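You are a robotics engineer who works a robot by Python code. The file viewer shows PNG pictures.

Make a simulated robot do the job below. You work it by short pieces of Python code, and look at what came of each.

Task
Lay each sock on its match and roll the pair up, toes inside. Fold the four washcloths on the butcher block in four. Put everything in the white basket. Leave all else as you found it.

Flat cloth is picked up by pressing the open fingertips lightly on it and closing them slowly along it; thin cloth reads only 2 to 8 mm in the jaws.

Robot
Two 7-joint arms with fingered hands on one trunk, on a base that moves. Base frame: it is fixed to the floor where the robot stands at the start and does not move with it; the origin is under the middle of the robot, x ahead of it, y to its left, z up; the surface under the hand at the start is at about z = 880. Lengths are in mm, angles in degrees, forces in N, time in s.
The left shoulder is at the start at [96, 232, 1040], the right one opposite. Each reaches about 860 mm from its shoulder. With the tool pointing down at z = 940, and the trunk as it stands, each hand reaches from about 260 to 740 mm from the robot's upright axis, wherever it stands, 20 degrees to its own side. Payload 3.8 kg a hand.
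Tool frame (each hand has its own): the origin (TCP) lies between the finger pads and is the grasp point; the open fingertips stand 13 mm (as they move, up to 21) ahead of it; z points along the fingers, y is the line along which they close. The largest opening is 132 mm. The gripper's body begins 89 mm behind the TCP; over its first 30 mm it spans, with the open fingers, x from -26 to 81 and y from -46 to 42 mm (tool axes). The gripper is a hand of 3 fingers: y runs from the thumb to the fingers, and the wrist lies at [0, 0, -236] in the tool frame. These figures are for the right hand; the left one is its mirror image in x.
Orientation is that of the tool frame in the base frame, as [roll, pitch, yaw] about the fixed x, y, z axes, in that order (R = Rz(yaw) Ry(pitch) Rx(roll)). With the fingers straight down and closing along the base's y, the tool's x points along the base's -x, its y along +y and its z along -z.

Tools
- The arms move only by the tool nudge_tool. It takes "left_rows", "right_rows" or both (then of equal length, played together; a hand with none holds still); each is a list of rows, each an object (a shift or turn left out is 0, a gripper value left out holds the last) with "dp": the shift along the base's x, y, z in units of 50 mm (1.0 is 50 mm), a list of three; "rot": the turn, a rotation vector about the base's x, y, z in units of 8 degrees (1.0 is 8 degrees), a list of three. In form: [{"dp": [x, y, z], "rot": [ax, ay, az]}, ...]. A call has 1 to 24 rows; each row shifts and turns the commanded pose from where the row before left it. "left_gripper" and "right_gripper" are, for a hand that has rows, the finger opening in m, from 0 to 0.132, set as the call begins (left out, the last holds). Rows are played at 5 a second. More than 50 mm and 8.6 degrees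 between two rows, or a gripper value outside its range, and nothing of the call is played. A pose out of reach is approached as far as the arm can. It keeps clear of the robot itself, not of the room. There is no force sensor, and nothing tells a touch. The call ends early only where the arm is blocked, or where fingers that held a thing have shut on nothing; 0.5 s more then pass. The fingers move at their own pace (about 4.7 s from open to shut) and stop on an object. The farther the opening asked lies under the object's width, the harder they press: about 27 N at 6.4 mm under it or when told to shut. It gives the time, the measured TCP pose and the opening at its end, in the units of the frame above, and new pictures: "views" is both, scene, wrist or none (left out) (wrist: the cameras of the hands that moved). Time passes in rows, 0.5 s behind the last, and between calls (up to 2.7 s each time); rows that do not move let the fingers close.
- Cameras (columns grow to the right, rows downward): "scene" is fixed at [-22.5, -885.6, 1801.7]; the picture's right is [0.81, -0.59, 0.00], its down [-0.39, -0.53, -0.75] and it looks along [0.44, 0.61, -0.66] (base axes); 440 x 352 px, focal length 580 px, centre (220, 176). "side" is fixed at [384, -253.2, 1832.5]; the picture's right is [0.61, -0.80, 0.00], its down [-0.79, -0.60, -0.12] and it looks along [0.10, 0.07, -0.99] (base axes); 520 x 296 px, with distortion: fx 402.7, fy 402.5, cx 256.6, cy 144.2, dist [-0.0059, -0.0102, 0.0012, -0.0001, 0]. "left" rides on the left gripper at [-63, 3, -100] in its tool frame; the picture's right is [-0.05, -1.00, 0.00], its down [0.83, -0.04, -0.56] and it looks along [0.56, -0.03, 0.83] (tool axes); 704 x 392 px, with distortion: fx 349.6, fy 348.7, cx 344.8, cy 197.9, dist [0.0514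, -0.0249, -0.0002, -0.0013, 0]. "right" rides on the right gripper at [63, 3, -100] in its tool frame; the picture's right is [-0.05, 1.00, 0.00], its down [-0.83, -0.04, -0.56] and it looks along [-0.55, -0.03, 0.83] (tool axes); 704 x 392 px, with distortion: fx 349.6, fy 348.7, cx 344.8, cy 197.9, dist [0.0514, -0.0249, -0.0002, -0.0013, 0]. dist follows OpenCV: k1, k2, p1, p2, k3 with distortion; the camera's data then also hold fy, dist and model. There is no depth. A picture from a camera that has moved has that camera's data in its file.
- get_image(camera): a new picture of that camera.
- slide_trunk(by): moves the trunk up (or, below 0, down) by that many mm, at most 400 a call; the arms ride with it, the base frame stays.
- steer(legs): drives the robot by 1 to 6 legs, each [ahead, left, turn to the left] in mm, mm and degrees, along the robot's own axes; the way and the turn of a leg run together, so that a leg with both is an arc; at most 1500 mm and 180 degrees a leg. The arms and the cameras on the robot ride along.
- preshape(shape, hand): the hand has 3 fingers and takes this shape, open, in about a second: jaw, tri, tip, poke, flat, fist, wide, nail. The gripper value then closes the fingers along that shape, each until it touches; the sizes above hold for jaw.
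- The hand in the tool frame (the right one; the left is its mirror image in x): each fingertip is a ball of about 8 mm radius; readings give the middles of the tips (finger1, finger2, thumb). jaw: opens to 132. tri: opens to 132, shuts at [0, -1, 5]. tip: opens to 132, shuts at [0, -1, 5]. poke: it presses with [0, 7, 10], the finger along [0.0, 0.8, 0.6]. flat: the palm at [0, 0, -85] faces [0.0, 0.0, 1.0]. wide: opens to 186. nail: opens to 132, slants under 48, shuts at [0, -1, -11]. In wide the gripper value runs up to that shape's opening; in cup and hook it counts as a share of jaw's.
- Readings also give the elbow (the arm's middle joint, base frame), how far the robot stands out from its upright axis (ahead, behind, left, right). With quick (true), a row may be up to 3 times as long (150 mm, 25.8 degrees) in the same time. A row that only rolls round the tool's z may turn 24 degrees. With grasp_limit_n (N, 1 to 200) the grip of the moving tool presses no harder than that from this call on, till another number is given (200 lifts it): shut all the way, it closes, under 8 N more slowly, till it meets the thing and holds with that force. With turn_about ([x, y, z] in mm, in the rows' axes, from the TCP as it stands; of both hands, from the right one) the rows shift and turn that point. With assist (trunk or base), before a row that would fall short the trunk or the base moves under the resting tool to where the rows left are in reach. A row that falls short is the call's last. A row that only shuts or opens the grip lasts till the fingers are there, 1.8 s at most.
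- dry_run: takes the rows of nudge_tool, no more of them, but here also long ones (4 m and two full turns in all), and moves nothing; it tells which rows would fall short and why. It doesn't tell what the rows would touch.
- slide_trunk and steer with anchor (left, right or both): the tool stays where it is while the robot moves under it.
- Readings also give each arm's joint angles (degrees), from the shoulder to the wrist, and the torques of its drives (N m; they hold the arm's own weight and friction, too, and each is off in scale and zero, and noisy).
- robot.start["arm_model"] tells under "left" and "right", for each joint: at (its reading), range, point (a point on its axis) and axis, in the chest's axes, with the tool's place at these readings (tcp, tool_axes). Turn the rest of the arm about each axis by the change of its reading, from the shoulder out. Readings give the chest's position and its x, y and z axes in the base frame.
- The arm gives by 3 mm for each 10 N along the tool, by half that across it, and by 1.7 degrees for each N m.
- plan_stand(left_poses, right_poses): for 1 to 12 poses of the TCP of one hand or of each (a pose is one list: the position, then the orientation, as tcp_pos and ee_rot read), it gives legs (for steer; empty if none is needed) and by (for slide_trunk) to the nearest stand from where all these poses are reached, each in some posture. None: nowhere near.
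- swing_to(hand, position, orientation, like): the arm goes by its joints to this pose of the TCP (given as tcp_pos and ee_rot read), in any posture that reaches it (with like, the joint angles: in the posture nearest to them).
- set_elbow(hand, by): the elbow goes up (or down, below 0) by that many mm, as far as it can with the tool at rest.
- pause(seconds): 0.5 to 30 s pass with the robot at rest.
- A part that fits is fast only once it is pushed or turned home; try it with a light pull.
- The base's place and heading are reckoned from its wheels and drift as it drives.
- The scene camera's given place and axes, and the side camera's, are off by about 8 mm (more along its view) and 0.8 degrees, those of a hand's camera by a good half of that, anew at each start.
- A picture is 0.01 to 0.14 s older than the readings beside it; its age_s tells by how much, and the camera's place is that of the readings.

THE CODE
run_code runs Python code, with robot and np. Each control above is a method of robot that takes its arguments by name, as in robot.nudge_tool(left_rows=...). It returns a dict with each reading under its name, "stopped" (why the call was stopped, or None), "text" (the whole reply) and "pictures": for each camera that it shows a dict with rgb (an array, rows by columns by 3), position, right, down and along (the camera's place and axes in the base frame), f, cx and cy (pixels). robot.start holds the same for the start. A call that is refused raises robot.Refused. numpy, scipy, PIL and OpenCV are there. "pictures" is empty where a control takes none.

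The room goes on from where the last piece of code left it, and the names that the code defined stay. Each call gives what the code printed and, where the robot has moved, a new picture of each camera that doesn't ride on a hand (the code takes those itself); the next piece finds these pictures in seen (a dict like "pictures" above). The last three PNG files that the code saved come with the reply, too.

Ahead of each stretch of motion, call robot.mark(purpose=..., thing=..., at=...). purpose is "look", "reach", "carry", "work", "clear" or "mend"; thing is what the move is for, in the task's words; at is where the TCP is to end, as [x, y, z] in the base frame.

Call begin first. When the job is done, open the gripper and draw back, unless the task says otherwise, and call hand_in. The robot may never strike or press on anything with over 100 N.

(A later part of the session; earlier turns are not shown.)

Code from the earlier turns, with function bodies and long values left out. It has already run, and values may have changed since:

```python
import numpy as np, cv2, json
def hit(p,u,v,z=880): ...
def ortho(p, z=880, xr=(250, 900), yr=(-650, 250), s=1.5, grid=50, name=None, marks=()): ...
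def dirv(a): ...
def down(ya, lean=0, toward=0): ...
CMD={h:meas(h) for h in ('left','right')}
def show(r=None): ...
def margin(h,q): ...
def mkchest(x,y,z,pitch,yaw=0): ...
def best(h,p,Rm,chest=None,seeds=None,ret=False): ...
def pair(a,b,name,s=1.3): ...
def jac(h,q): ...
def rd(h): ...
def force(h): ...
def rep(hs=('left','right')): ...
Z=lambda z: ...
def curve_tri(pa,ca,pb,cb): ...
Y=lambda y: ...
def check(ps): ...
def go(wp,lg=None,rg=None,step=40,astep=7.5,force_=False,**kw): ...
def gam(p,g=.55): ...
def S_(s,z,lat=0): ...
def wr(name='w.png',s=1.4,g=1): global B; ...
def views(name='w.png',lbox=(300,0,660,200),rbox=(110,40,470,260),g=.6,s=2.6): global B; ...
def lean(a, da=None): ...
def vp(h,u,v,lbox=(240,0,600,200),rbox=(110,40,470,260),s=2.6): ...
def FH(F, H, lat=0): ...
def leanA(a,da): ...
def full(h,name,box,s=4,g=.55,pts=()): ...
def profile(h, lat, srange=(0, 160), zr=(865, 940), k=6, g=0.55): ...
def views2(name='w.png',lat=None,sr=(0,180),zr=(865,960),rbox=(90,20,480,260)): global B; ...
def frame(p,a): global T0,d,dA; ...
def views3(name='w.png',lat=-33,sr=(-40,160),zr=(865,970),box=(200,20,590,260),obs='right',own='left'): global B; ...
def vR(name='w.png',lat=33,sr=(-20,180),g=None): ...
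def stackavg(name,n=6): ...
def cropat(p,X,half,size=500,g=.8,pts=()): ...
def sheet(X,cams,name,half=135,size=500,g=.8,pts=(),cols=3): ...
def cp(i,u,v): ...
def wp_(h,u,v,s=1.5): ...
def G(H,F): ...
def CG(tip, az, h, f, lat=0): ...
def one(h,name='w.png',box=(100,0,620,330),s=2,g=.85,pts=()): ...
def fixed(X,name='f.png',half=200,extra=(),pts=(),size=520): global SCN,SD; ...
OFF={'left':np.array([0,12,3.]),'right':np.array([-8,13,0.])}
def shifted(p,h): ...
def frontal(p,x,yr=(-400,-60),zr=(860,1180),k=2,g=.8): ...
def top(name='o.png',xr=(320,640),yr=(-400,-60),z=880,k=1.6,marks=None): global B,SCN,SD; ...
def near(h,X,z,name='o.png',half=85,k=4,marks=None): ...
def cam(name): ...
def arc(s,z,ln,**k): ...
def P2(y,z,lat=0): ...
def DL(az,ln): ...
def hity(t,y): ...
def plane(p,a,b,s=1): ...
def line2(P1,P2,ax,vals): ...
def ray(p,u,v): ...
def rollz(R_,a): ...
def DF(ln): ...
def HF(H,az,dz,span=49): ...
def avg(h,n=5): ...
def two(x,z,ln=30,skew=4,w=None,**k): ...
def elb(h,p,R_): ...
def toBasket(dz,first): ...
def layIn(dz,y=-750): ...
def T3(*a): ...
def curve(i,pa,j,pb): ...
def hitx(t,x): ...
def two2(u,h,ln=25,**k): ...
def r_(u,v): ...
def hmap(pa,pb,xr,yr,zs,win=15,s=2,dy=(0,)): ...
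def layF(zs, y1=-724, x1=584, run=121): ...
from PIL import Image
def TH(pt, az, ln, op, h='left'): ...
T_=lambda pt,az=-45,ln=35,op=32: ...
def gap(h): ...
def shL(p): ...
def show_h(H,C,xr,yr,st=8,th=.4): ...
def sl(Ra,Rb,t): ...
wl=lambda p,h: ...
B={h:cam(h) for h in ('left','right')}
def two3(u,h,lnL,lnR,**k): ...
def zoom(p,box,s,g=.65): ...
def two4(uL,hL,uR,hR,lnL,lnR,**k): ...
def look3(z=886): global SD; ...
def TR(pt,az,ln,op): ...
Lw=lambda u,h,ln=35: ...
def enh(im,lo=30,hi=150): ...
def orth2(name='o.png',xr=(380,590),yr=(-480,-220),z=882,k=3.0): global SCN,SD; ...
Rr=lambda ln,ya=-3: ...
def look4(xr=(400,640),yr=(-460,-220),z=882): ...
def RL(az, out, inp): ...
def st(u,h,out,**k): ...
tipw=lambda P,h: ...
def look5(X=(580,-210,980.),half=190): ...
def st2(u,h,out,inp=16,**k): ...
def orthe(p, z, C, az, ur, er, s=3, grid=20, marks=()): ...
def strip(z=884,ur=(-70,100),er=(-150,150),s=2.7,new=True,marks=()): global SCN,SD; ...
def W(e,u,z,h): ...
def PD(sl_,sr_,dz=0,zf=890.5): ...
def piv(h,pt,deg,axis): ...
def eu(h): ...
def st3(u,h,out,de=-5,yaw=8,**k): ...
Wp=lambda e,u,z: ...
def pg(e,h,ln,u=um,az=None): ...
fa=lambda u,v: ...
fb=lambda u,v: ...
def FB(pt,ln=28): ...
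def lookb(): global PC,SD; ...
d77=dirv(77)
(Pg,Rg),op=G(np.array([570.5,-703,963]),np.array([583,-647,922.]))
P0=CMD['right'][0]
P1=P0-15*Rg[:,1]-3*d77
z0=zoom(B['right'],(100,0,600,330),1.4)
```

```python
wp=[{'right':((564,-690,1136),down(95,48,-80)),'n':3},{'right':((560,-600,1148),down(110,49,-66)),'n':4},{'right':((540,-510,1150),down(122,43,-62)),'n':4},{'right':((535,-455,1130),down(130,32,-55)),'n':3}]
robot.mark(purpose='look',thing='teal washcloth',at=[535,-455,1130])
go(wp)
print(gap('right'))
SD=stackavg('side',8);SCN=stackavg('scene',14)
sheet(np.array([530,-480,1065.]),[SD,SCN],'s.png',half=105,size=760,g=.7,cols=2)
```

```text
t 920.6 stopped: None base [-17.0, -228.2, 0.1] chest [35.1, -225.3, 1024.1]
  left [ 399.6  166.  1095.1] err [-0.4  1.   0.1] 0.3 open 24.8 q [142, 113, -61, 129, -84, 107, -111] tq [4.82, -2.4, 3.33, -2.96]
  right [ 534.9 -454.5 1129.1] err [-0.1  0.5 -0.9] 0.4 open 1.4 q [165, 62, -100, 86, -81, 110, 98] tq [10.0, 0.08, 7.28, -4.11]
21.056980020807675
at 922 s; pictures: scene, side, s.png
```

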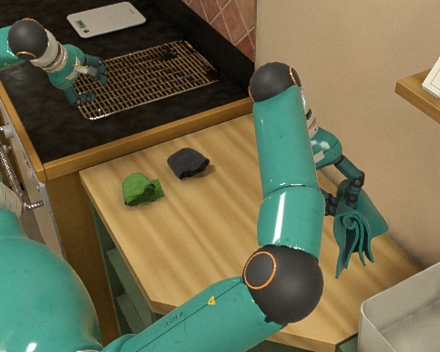

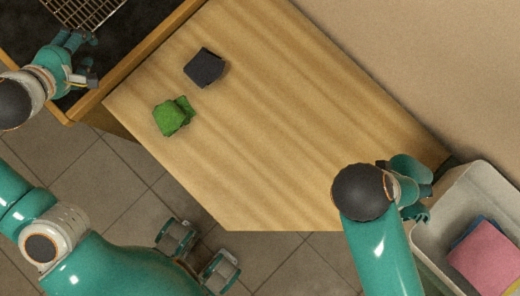

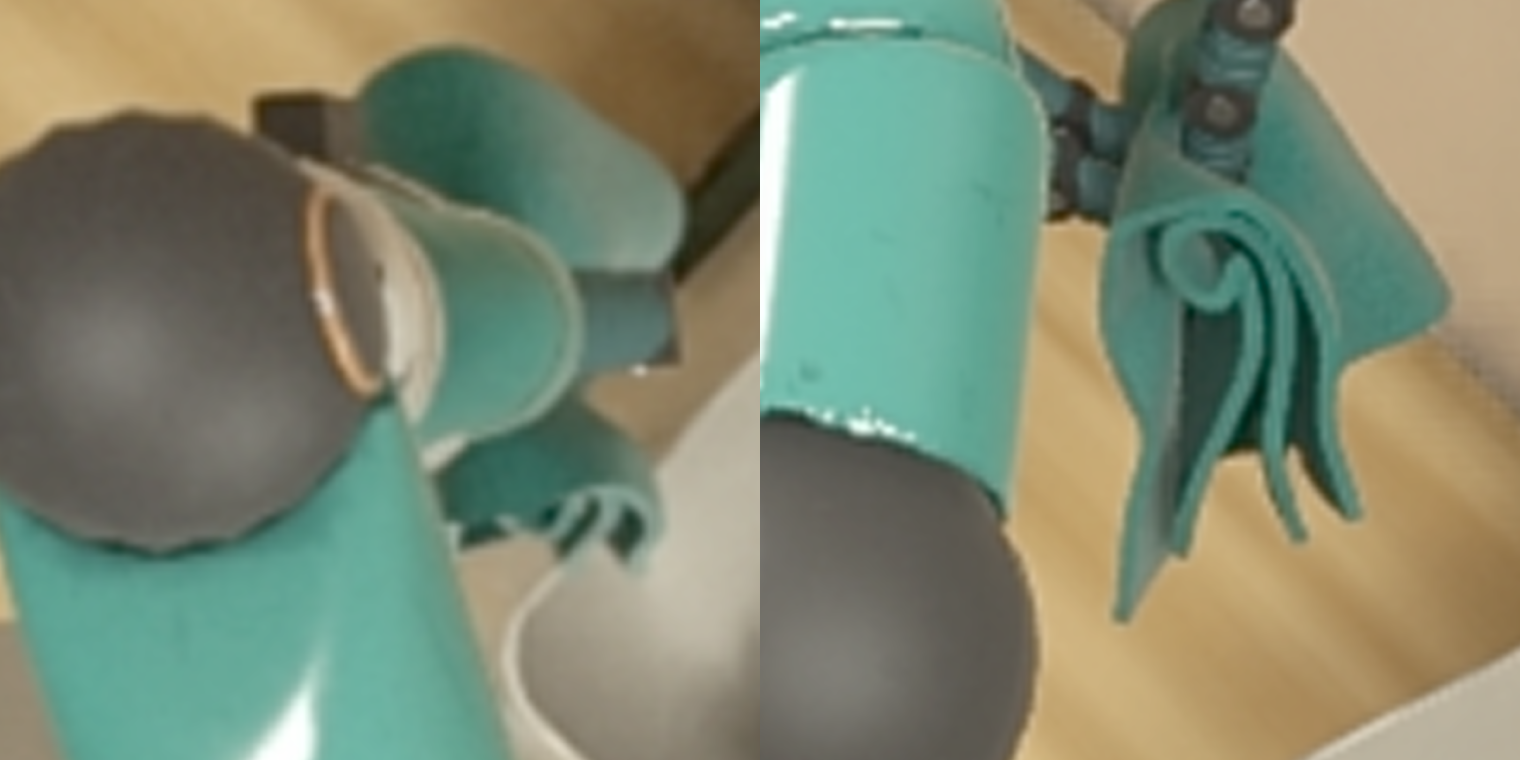

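```python
p,u,v=cp(1,1122,620);print([hit(p,u,v,z).round() for z in (990,1005,1020)])
C0=np.array([530,-340,0.]);azE=124;e_=dirv(azE);u_=dirv(azE-90)
def pl_(e,h,ln,u=0): 
    R=DL(azE,-ln);return (Wp(e,u,877+h)-4.5*R[:,2],R)
wp=[{'right':pl_(-80,190,34),'n':3},{'right':pl_(-66,135,38),'n':3},{'right':pl_(-50,112,42),'n':2},{'right':pl_(-24,88,45),'n':2},{'right':pl_(2,58,47),'n':2},{'right':pl_(20,32,48),'n':2}]
for w in wp: elb('right',*w['right'])
robot.mark(purpose='mend',thing='teal washcloth',at=list(wp[-1]['right'][0].round()))
go(wp)
print(gap('right'))
strip(z=888,ur=(-90,90),er=(-130,90),s=3.2)
```

```text
[array([ 517., -498.,  990.]), array([ 507., -505., 1005.]), array([ 498., -513., 1020.])]
right [ 565. -391. 1071.] q [ 159.   51. -102.   84.  -83.  105.  111.] minmargin 10.0 err 0.0 elbow [ 323. -528. 1241.]
right [ 557. -379. 1016.] q [ 156.   49. -104.   92.  -86.  102.  121.] minmargin 13.0 err 0.0 elbow [ 335. -522. 1227.]
right [ 548. -366.  992.] q [ 155.   46. -106.   96.  -88.  102.  128.] minmargin 13.0 err 0.0 elbow [ 341. -503. 1225.]
right [ 534. -344.  968.] q [ 155.   41. -108.   98.  -87.  101.  134.] minmargin 14.0 err 0.0 elbow [ 346. -476. 1223.]
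right [ 519. -323.  938.] q [ 154.   36. -110.  100.  -87.  100.  141.] minmargin 15.0 err 0.0 elbow [ 352. -446. 1215.]
right [ 509. -308.  912.] q [ 153.   31. -111.  100.  -87.   99.  145.] minmargin 16.0 err 0.0 elbow [ 356. -423. 1205.]
t 925.0 stopped: None base [-17.0, -228.2, 0.1] chest [35.5, -225.0, 1022.9]
  left [ 399.7  166.2 1095. ] err [-0.3  1.2  0. ] 0.3 open 24.8 q [142, 113, -61, 129, -84, 107, -111] tq [4.84, -2.36, 3.36, -2.83]
  right [ 508.9 -307.4  910.5] err [-0.   0.2 -1.5] 0.4 open 1.4 q [151, 32, -108, 100, -88, 101, 146] tq [12.07, 3.77, 6.46, -3.51]
19.810347908204857
at 925 s; pictures: scene, side, o.png
```

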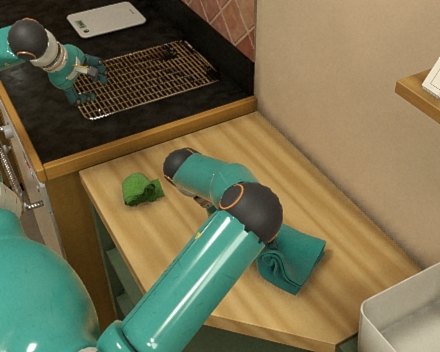

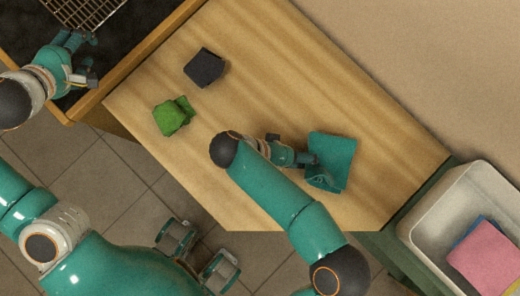

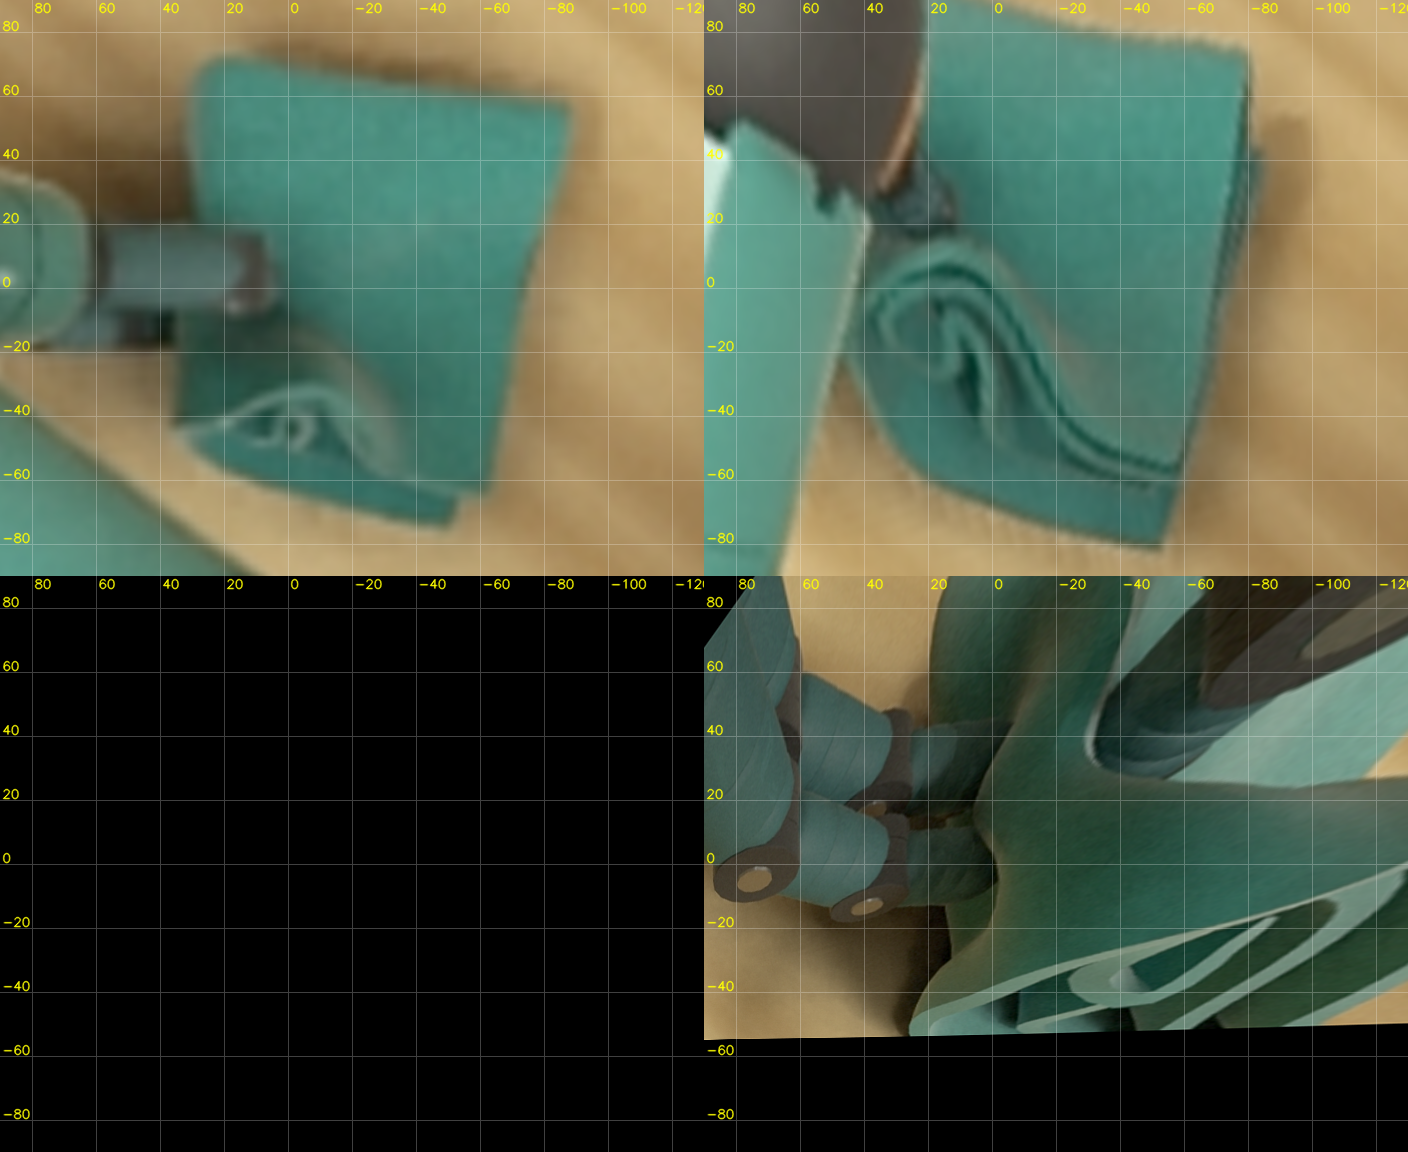

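```python
go([{'right':pl_(26,32,50),'n':1}],quiet=True)
robot.mark(purpose='clear',thing='teal washcloth',at=list(pl_(80,70,35)[0].round()))
go([{'right':pl_(27,35,50),'n':2},{'right':pl_(28,37,50),'n':2}],rg=32,grasp_limit_n=200,quiet=True)
go([{'right':pl_(52,37,48),'n':2},{'right':pl_(76,44,42),'n':2},{'right':pl_(80,72,32),'n':2}])
strip(z=888,ur=(-100,90),er=(-120,100),s=3.2)
Image.fromarray(zoom(B['right'],(0,0,704,392),1.5)).save('z1.png')
```

```text
t 928.4 stopped: None base [-17.0, -228.2, 0.1] chest [35.4, -225.3, 1022.9]
  left [ 399.6  166.  1095.1] err [-0.4  1.   0.1] 0.3 open 24.8 q [142, 113, -61, 129, -84, 107, -111] tq [4.84, -2.57, 3.49, -2.98]
  right [ 476.4 -258.9  952.5] err [ 0.5 -0.2 -0.3] 0.6 open 32.3 q [153, 36, -97, 96, -77, 100, 141] tq [11.38, 2.97, 7.1, -3.71]
at 928 s; pictures: scene, side, o.png, z1.png
```

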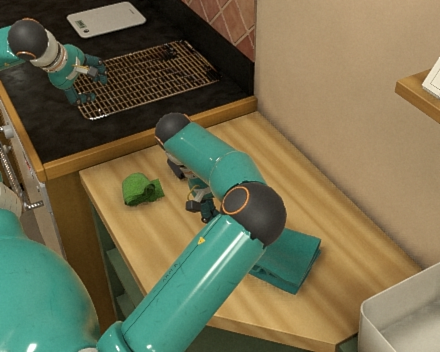

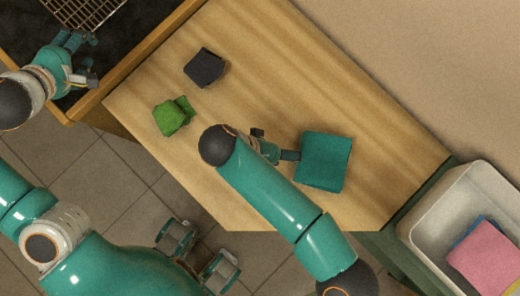

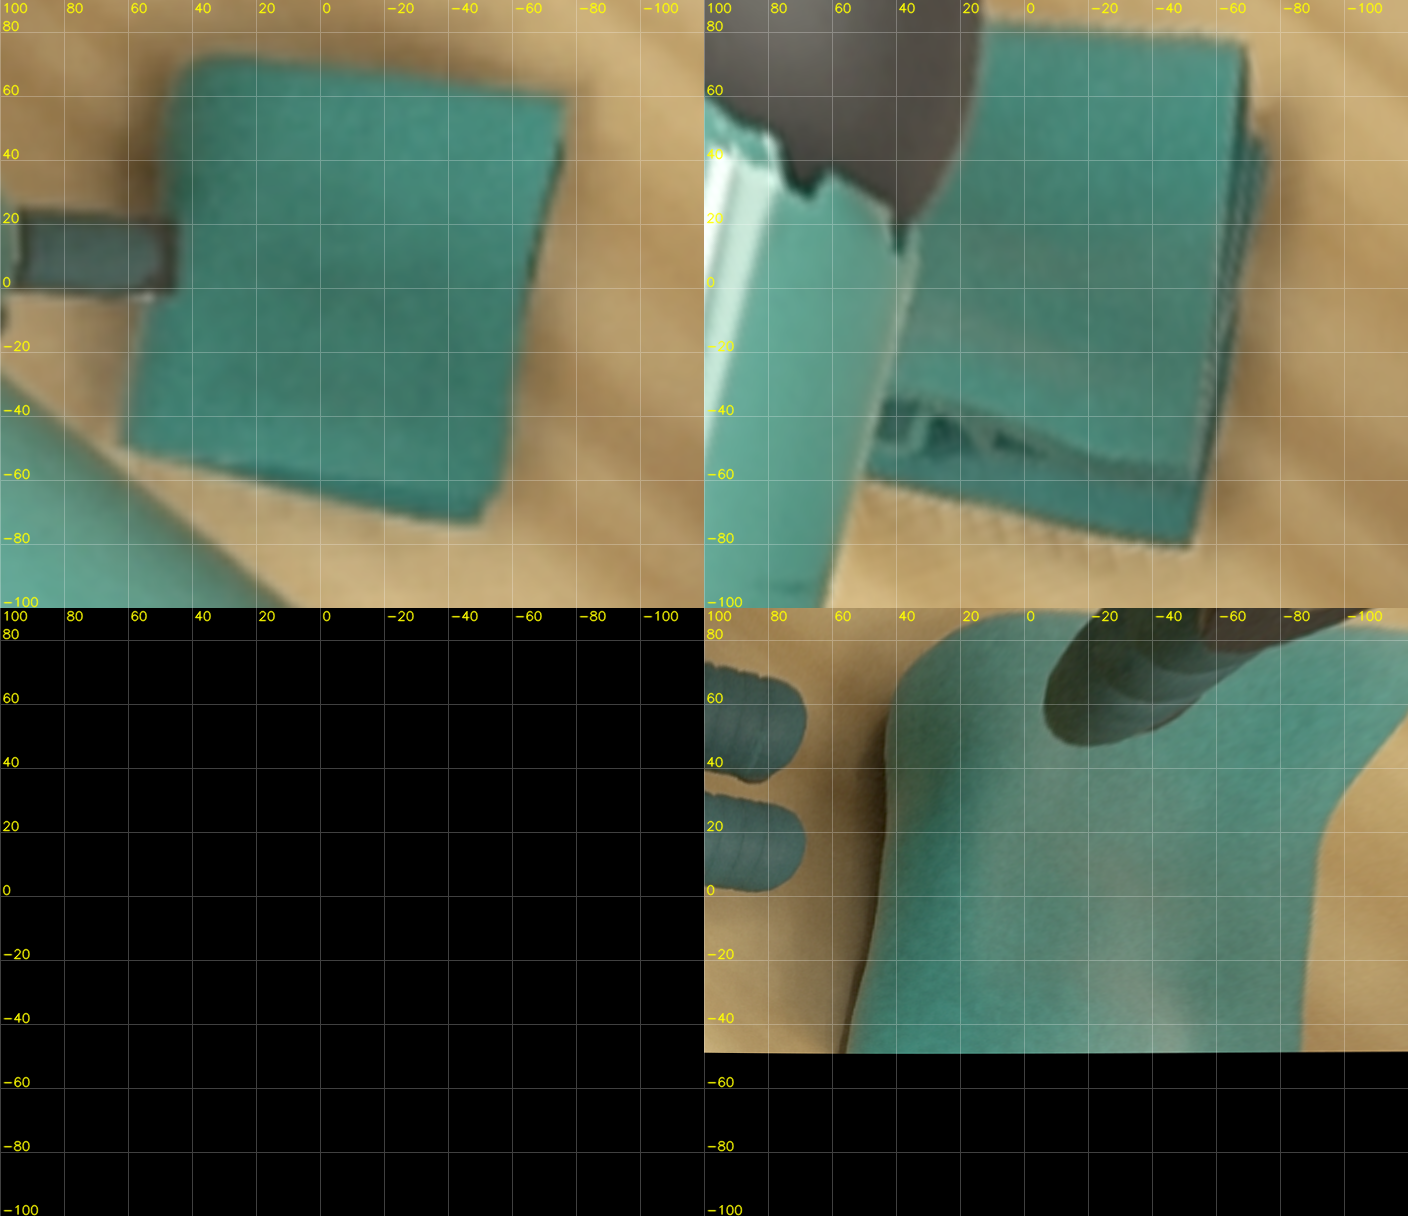

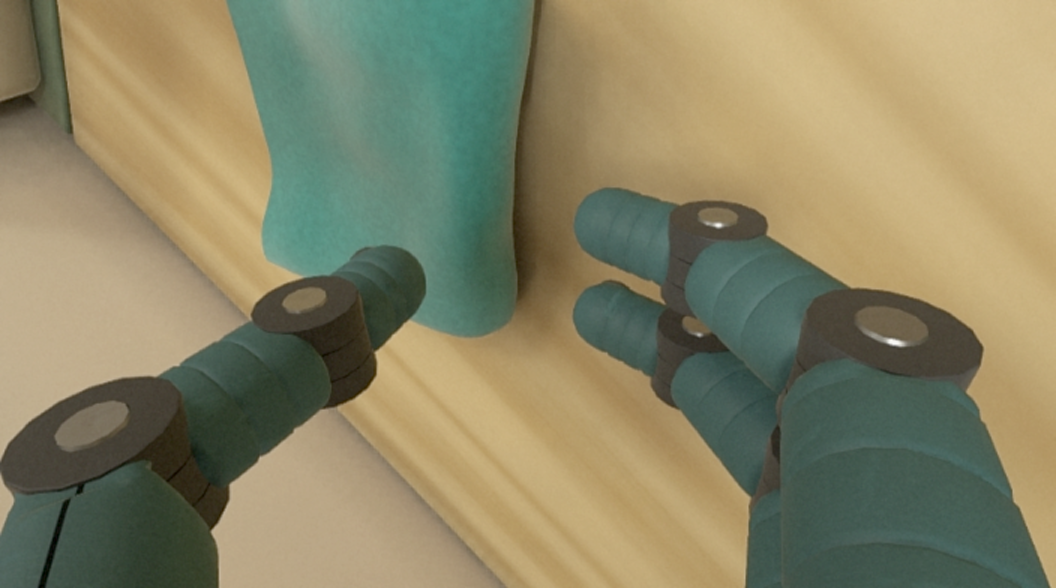

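```python
azS=116
sp=Wp(46,9,0)
(Pg,Rg),op=G(sp-43*dirv(azS)+Z(898),sp+12*dirv(azS)+Z(884.8));print(Pg,op)
elb('right',Pg,Rg)
robot.mark(purpose='reach',thing='teal washcloth',at=list(Pg.round()))
go([{'right':(Pg+Z(40)+8*dirv(azS),Rg),'n':3},{'right':(Pg+Z(10),Rg),'n':2},{'right':(Pg,Rg),'n':2}],rg=op,grasp_limit_n=200,quiet=True)
B['right']=avg('right',3);z0=zoom(B['right'],(100,0,600,330),1.4)
go([{'right':(Pg,Rg),'n':3},{'right':(Pg+Z(1.5),Rg),'n':5}],rg=0,grasp_limit_n=25)
print(gap('right'))
robot.mark(purpose='carry',thing='teal washcloth',at=[572,-700,972])
go([{'right':(Pg+Z(14)-3*e_,Rg),'n':2},{'right':(Pg+Z(55)-20*e_,DL(azS+3,-14)),'n':2}])
print(gap('right'))
B['right']=avg('right',3);Image.fromarray(np.hstack([z0,zoom(B['right'],(100,0,600,330),1.4)])).save('z1.png')
fixed(Wp(0,0,905)-OFF['right'],half=110,size=560)
```

```text
[ 509.64658297 -295.94497334  895.54236991] 40.56182458160276
right [ 510. -296.  896.] q [143.  47. -97.  94. -75.  89. 137.] minmargin 26.0 err 0.0 elbow [ 370. -519. 1168.]
t 934.0 stopped: None base [-17.0, -228.2, 0.1] chest [35.4, -225.2, 1022.4]
  left [ 399.6  166.1 1095.1] err [-0.4  1.1  0.1] 0.3 open 24.8 q [142, 113, -61, 129, -84, 107, -111] tq [4.91, -2.76, 3.32, -2.92]
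  right [ 510.  -296.6  897. ] err [ 0.4 -0.7 -0. ] 0.2 open 9.5 q [143, 48, -96, 94, -75, 89, 137] tq [11.5, 2.24, 7.67, -2.42]
22.655461382123907
t 935.2 stopped: None base [-17.0, -228.2, 0.1] chest [35.5, -225.1, 1022.4]
  left [ 399.6  166.2 1095. ] err [-0.4  1.2  0. ] 0.3 open 24.8 q [142, 113, -61, 129, -84, 107, -111] tq [4.71, -2.69, 3.42, -2.86]
  right [ 521.3 -312.4  950. ] err [ 0.5  0.1 -0.5] 0.3 open 9.2 q [146, 50, -94, 90, -73, 95, 129] tq [12.79, 1.9, 7.96, -3.6]
22.652152164611213
at 935 s; pictures: scene, side, z1.png, f.png
```

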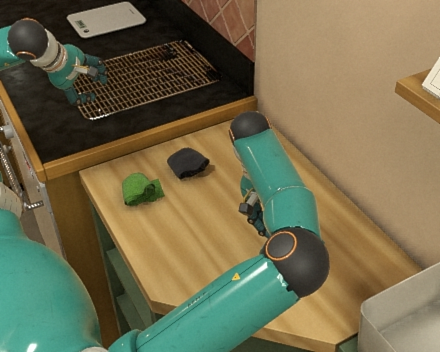

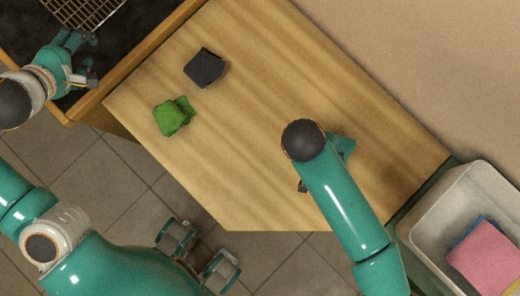

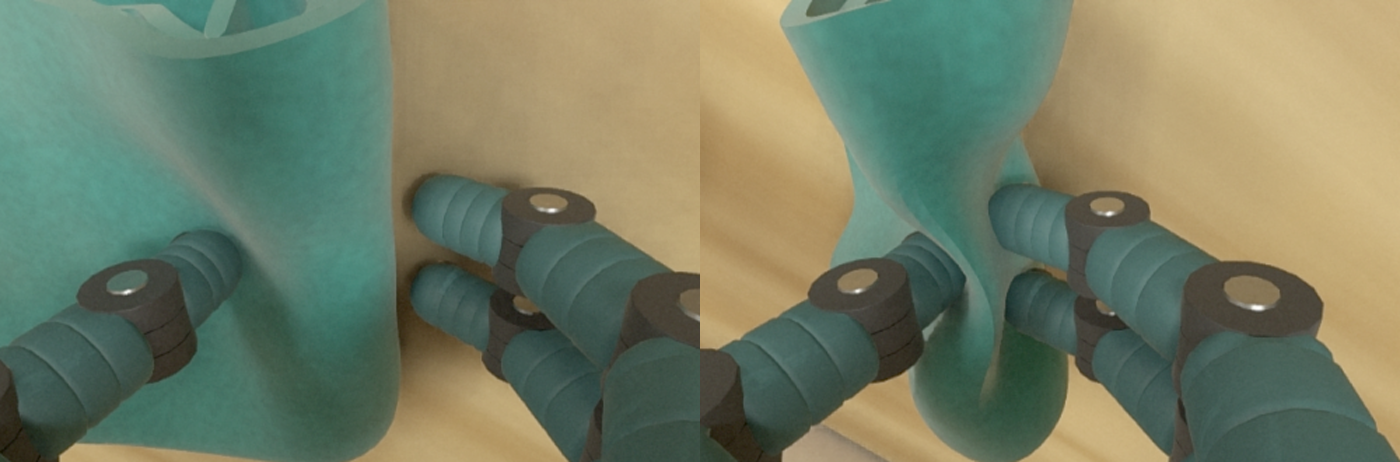

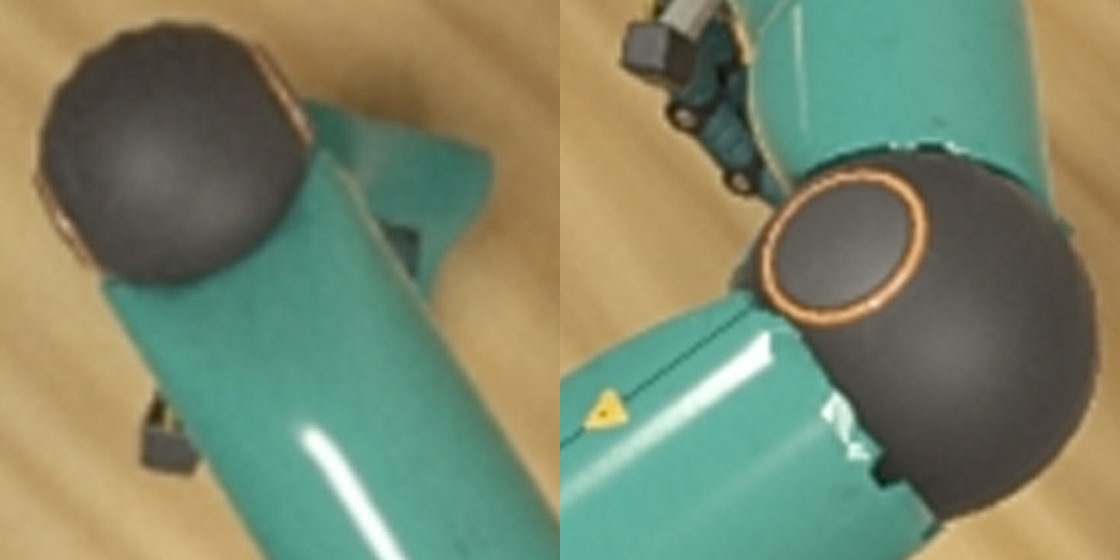

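```python
wp=[{'right':((532,-335,1005),down(122,16,-60)),'n':3},{'right':((538,-385,1075),down(126,24,-58)),'n':4},{'right':((535,-455,1130),down(130,32,-55)),'n':4}]
go(wp)
print(gap('right'))
SD=stackavg('side',8);SCN=stackavg('scene',14)
sheet(np.array([530,-480,1065.]),[SD,SCN],'s.png',half=105,size=760,g=.7,cols=2)
```

```text
t 937.9 stopped: None base [-17.0, -228.2, 0.1] chest [35.3, -225.3, 1023.4]
  left [ 399.6  166.  1095.1] err [-0.4  1.   0.1] 0.3 open 24.8 q [142, 113, -61, 129, -84, 107, -111] tq [4.83, -2.75, 3.37, -2.78]
  right [ 534.8 -454.6 1129.9] err [-0.2  0.4 -0.1] 0.4 open 9.5 q [162, 62, -95, 86, -84, 113, 98] tq [10.64, -0.56, 7.07, -4.3]
21.70344818296288
at 939 s; pictures: scene, side, s.png
```

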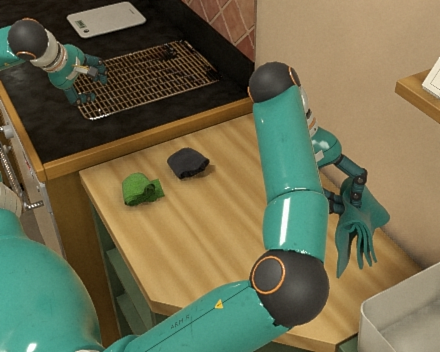

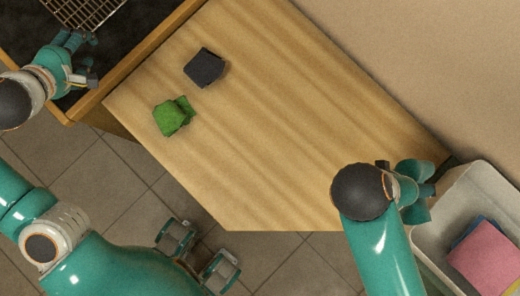

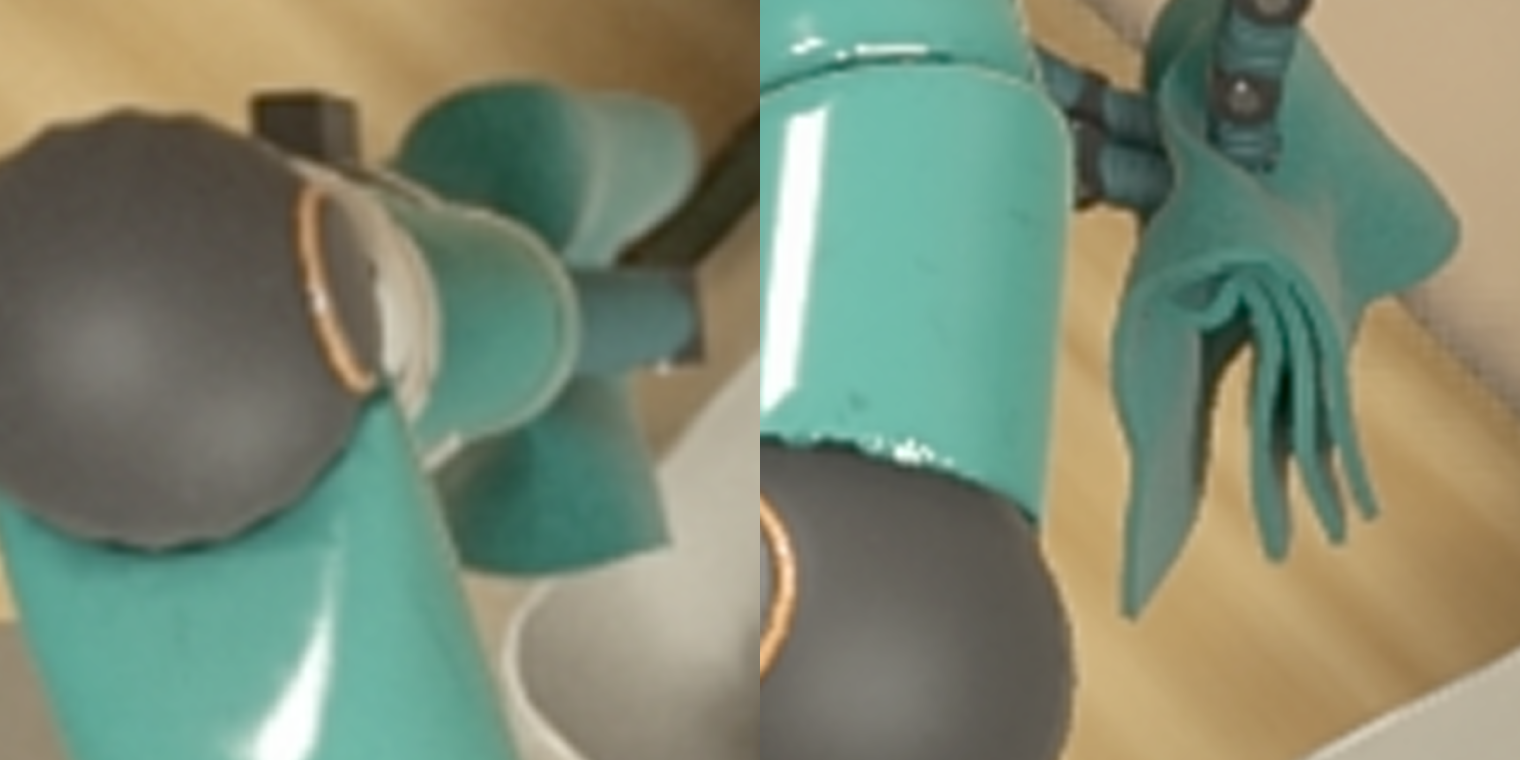

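```python
wp2=[{'right':((538,-495,1148),down(125,41,-61)),'n':2},{'right':((550,-545,1150),down(120,47,-62)),'n':2},{'right':((566,-620,1144),down(108,51,-66)),'n':4},{'right':((570,-730,1126),down(92,49,-84)),'n':5}]
go(wp2,quiet=True);PA=avg('right',3)
DG=lambda ln:down(88,ln,-92)
go([{'right':((562,-814,1102),DG(44)),'n':4}]);PB=avg('right',3)
print(gap('right'))
Image.fromarray(np.vstack([zoom(PA,(100,0,704,300),1.5),zoom(PB,(100,0,704,300),1.5)])).save('z1.png')
xr=(535,625);yr=(-815,-675)
H,C=hmap(PA,PB,xr,yr,np.arange(915,985,2),win=14,dy=(-1,0,1));show_h(H,C,xr,yr,st=9,th=.35)
```

```text
t 944.3 stopped: None base [-17.0, -228.2, 0.1] chest [35.3, -225.4, 1023.7]
  left [ 399.6  166.2 1095. ] err [-0.4  1.2  0. ] 0.2 open 24.8 q [142, 113, -61, 129, -84, 107, -111] tq [4.83, -2.85, 3.3, -3.0]
  right [ 562.  -813.8 1101.2] err [ 0.   0.2 -0.8] 0.1 open 8.8 q [153, 76, -113, 56, -110, 106, 87] tq [10.23, -2.1, 6.14, -2.53]
19.8990592100758
[(np.float32(0.315), -1), (np.float32(0.319), 0), (np.float32(0.322), 1)]
      -679 -688 -697 -706 -715 -724 -733 -742 -751 -760 -769 -778 -787 -796 -805 -814
621      .    .    .    .    .  953  955  983  981  979  977  959    .    .    .  919
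612      .    .    .    .    .  955  957  961  963  963  963  965    .    .    .    .
603      .    .    .    .    .    .  959  961  963  963  965  965    .    .    .  939
594      .    .    .    .    .    .  959  961  963  963  965  965    .    .    .    .
585      .    .    .    .    .    .  959  961  961  963  965  965    .    .    .  925
576      .    .    .    .    .    .    .  959  961  961  963  963  963    .    .  923
567      .    .    .    .    .    .    .  959  959  959  961  961    .  963    .    .
558      .    .    .    .    .    .    .  959  959  959  959  959    .  971  935  941
549      .    .    .    .    .    .    .  957  957  959  959    .    .  975  959    .
540      .    .    .    .    .    .    .    .    .    .    .    .    .    .    .    .
at 945 s; pictures: scene, side, z1.png
```

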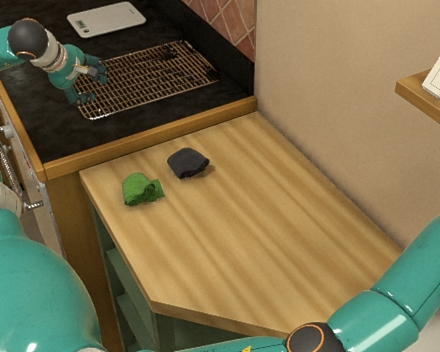

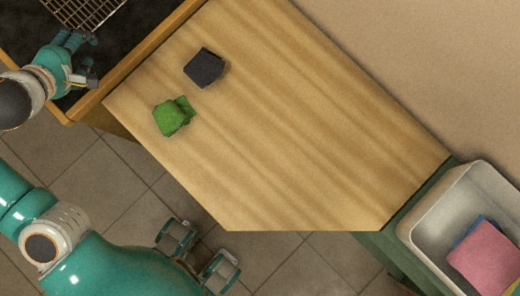

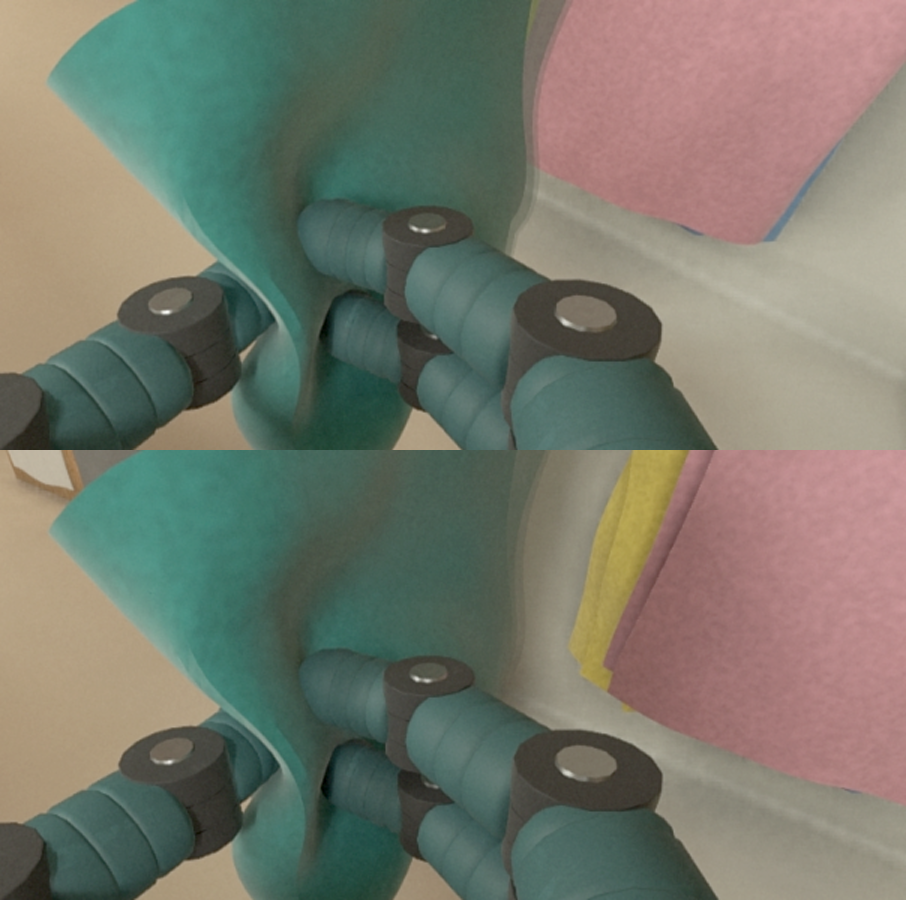

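```python
wp=[{'right':((562,-809,1082),DG(43)),'n':2},{'right':((563,-794,1066),DG(44)),'n':2},{'right':((566,-763,1042),DG(45)),'n':2},{'right':((569,-734,1011),DG(47)),'n':2},{'right':((571,-713,982),DG(48)),'n':2},{'right':((572,-703,977),DG(50)),'n':2}]
go(wp)
print(gap('right'))
SD=stackavg('side',10)
sheet(np.array([560,-770,965.]),[SD],'s.png',half=120,size=700,g=.7,cols=1)
B['right']=avg('right',3);Image.fromarray(zoom(B['right'],(0,0,704,392),1.5)).save('z1.png')
```

```text
t 948.2 stopped: None base [-17.0, -228.2, 0.1] chest [35.3, -225.4, 1024.2]
  left [ 399.8  166.  1095.2] err [-0.2  1.   0.2] 0.3 open 24.8 q [142, 113, -61, 129, -84, 107, -111] tq [4.46, -2.17, 3.08, -2.66]
  right [ 572.6 -702.8  976.5] err [ 0.6  0.2 -0.5] 0.4 open 8.8 q [145, 72, -116, 81, -105, 107, 119] tq [11.55, -0.58, 7.05, -3.88]
19.890909677251678
at 948 s; pictures: scene, side, s.png, z1.png
```

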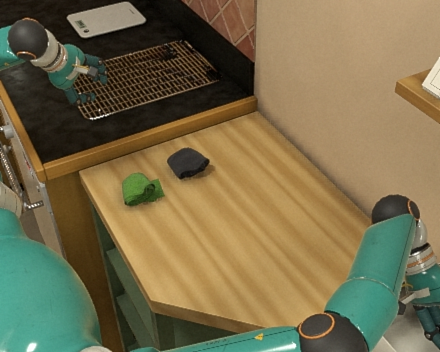

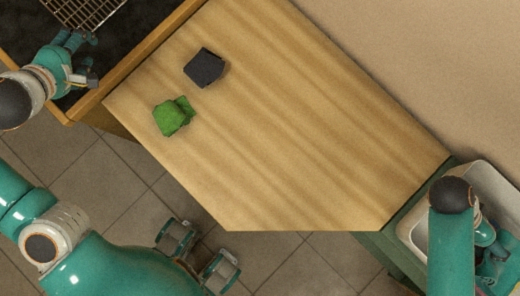

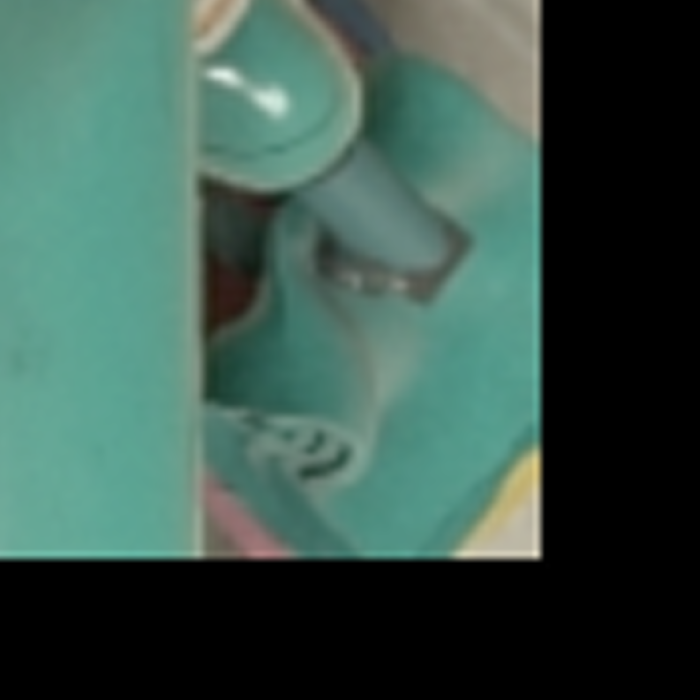

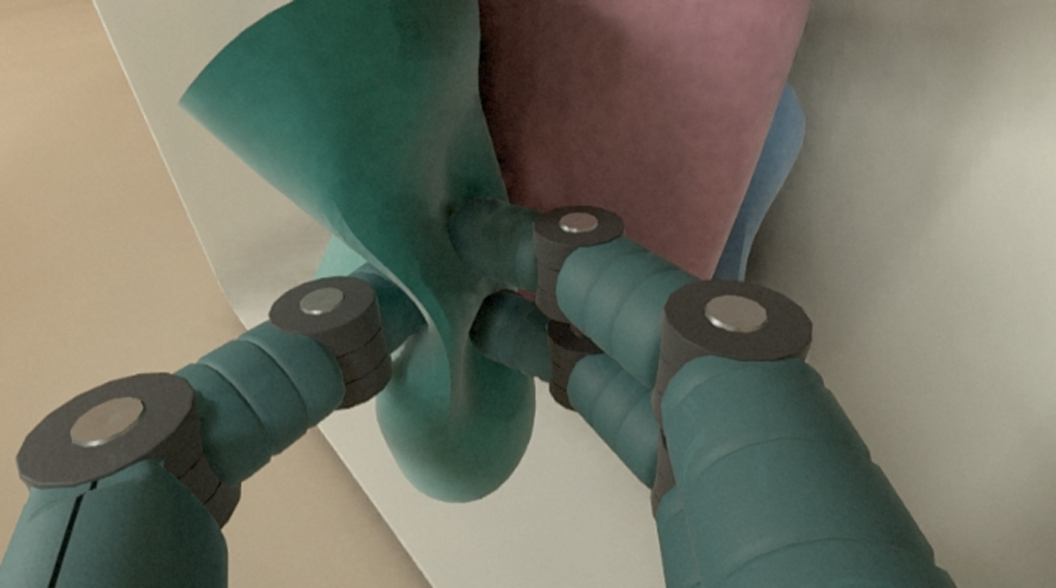

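```python
go([{'right':((572,-698,981),DG(55)),'n':2}],quiet=True)
robot.mark(purpose='clear',thing='teal washcloth',at=[500,-735,1085])
go([{'right':((572,-697,987),DG(55)),'n':2},{'right':((572,-696,990),DG(55)),'n':2}],rg=32,grasp_limit_n=200,quiet=True)
go([{'right':((573,-677,994),DG(52)),'n':2},{'right':((574,-660,1012),DG(45)),'n':2}])
B['right']=avg('right',3);PA=B['right'];Image.fromarray(zoom(PA,(0,0,704,392),1.5)).save('z1.png')
SD=stackavg('side',10)
sheet(np.array([560,-750,965.]),[SD],'s.png',half=120,size=700,g=.7,cols=1)
```

```text
t 951.4 stopped: None base [-17.0, -228.2, 0.1] chest [35.1, -225.3, 1024.1]
  left [ 399.5  166.2 1095.1] err [-0.5  1.2  0.1] 0.3 open 24.8 q [142, 113, -61, 129, -84, 107, -111] tq [4.83, -2.44, 3.34, -2.82]
  right [ 573.3 -659.4 1012. ] err [-0.7  0.6  0. ] 0.3 open 33.3 q [148, 69, -111, 78, -100, 111, 118] tq [11.92, -0.01, 7.5, -3.78]
at 952 s; pictures: scene, side, z1.png, s.png
```

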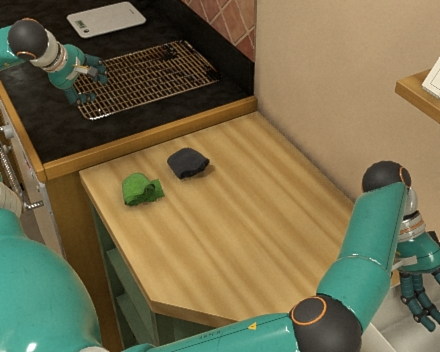

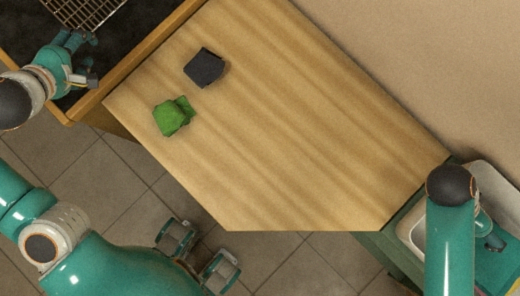

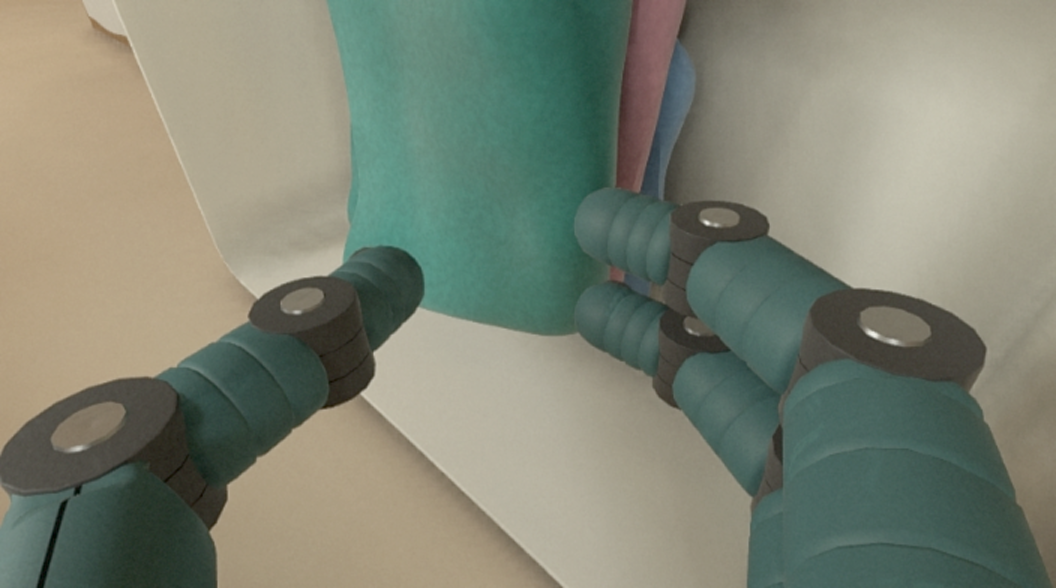

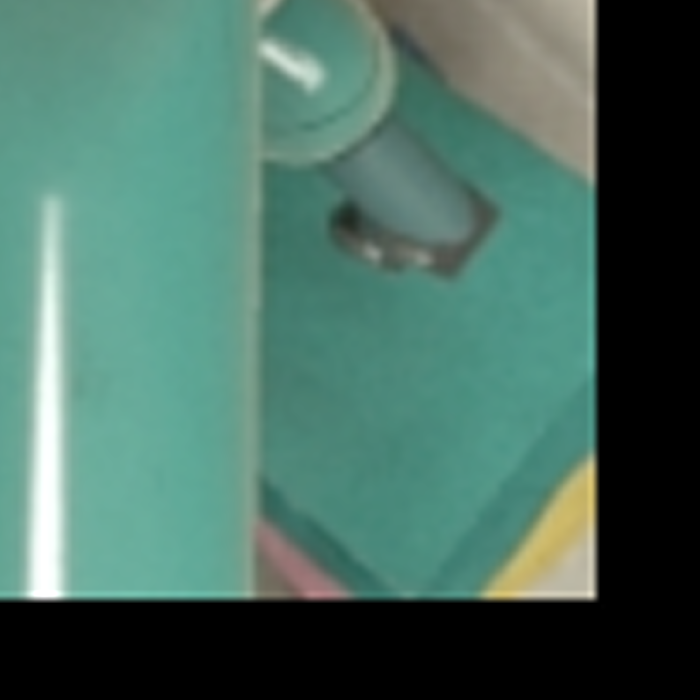

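```python
go([{'right':((562,-668,1062),DG(36)),'n':2},{'right':((500,-725,1088),down(90,28,-90)),'n':3}])
B['right']=avg('right',5);PB=B['right'];Image.fromarray(zoom(PB,(100,0,650,330),2,.7)).save('z1.png')
SD=stackavg('side',10)
Image.fromarray(np.hstack([ortho(gam(PB,.8),975,(460,700),(-880,-600),2.6,grid=20),ortho(gam(SD,.8),970,(468,708),(-893,-613),2.6,grid=20)])).save('o.png')
```

```text
t 953.0 stopped: None base [-17.0, -228.2, 0.1] chest [35.3, -225.2, 1023.1]
  left [ 399.6  166.2 1094.9] err [-0.4  1.2 -0.1] 0.2 open 24.8 q [142, 113, -61, 129, -84, 107, -111] tq [5.37, -3.06, 3.6, -3.13]
  right [ 499.8 -724.6 1086.7] err [-0.2  0.4 -1.3] 0.4 open 33.3 q [163, 86, -111, 79, -93, 115, 102] tq [7.98, -4.33, 7.69, -2.85]
at 953 s; pictures: scene, side, z1.png, o.png
```

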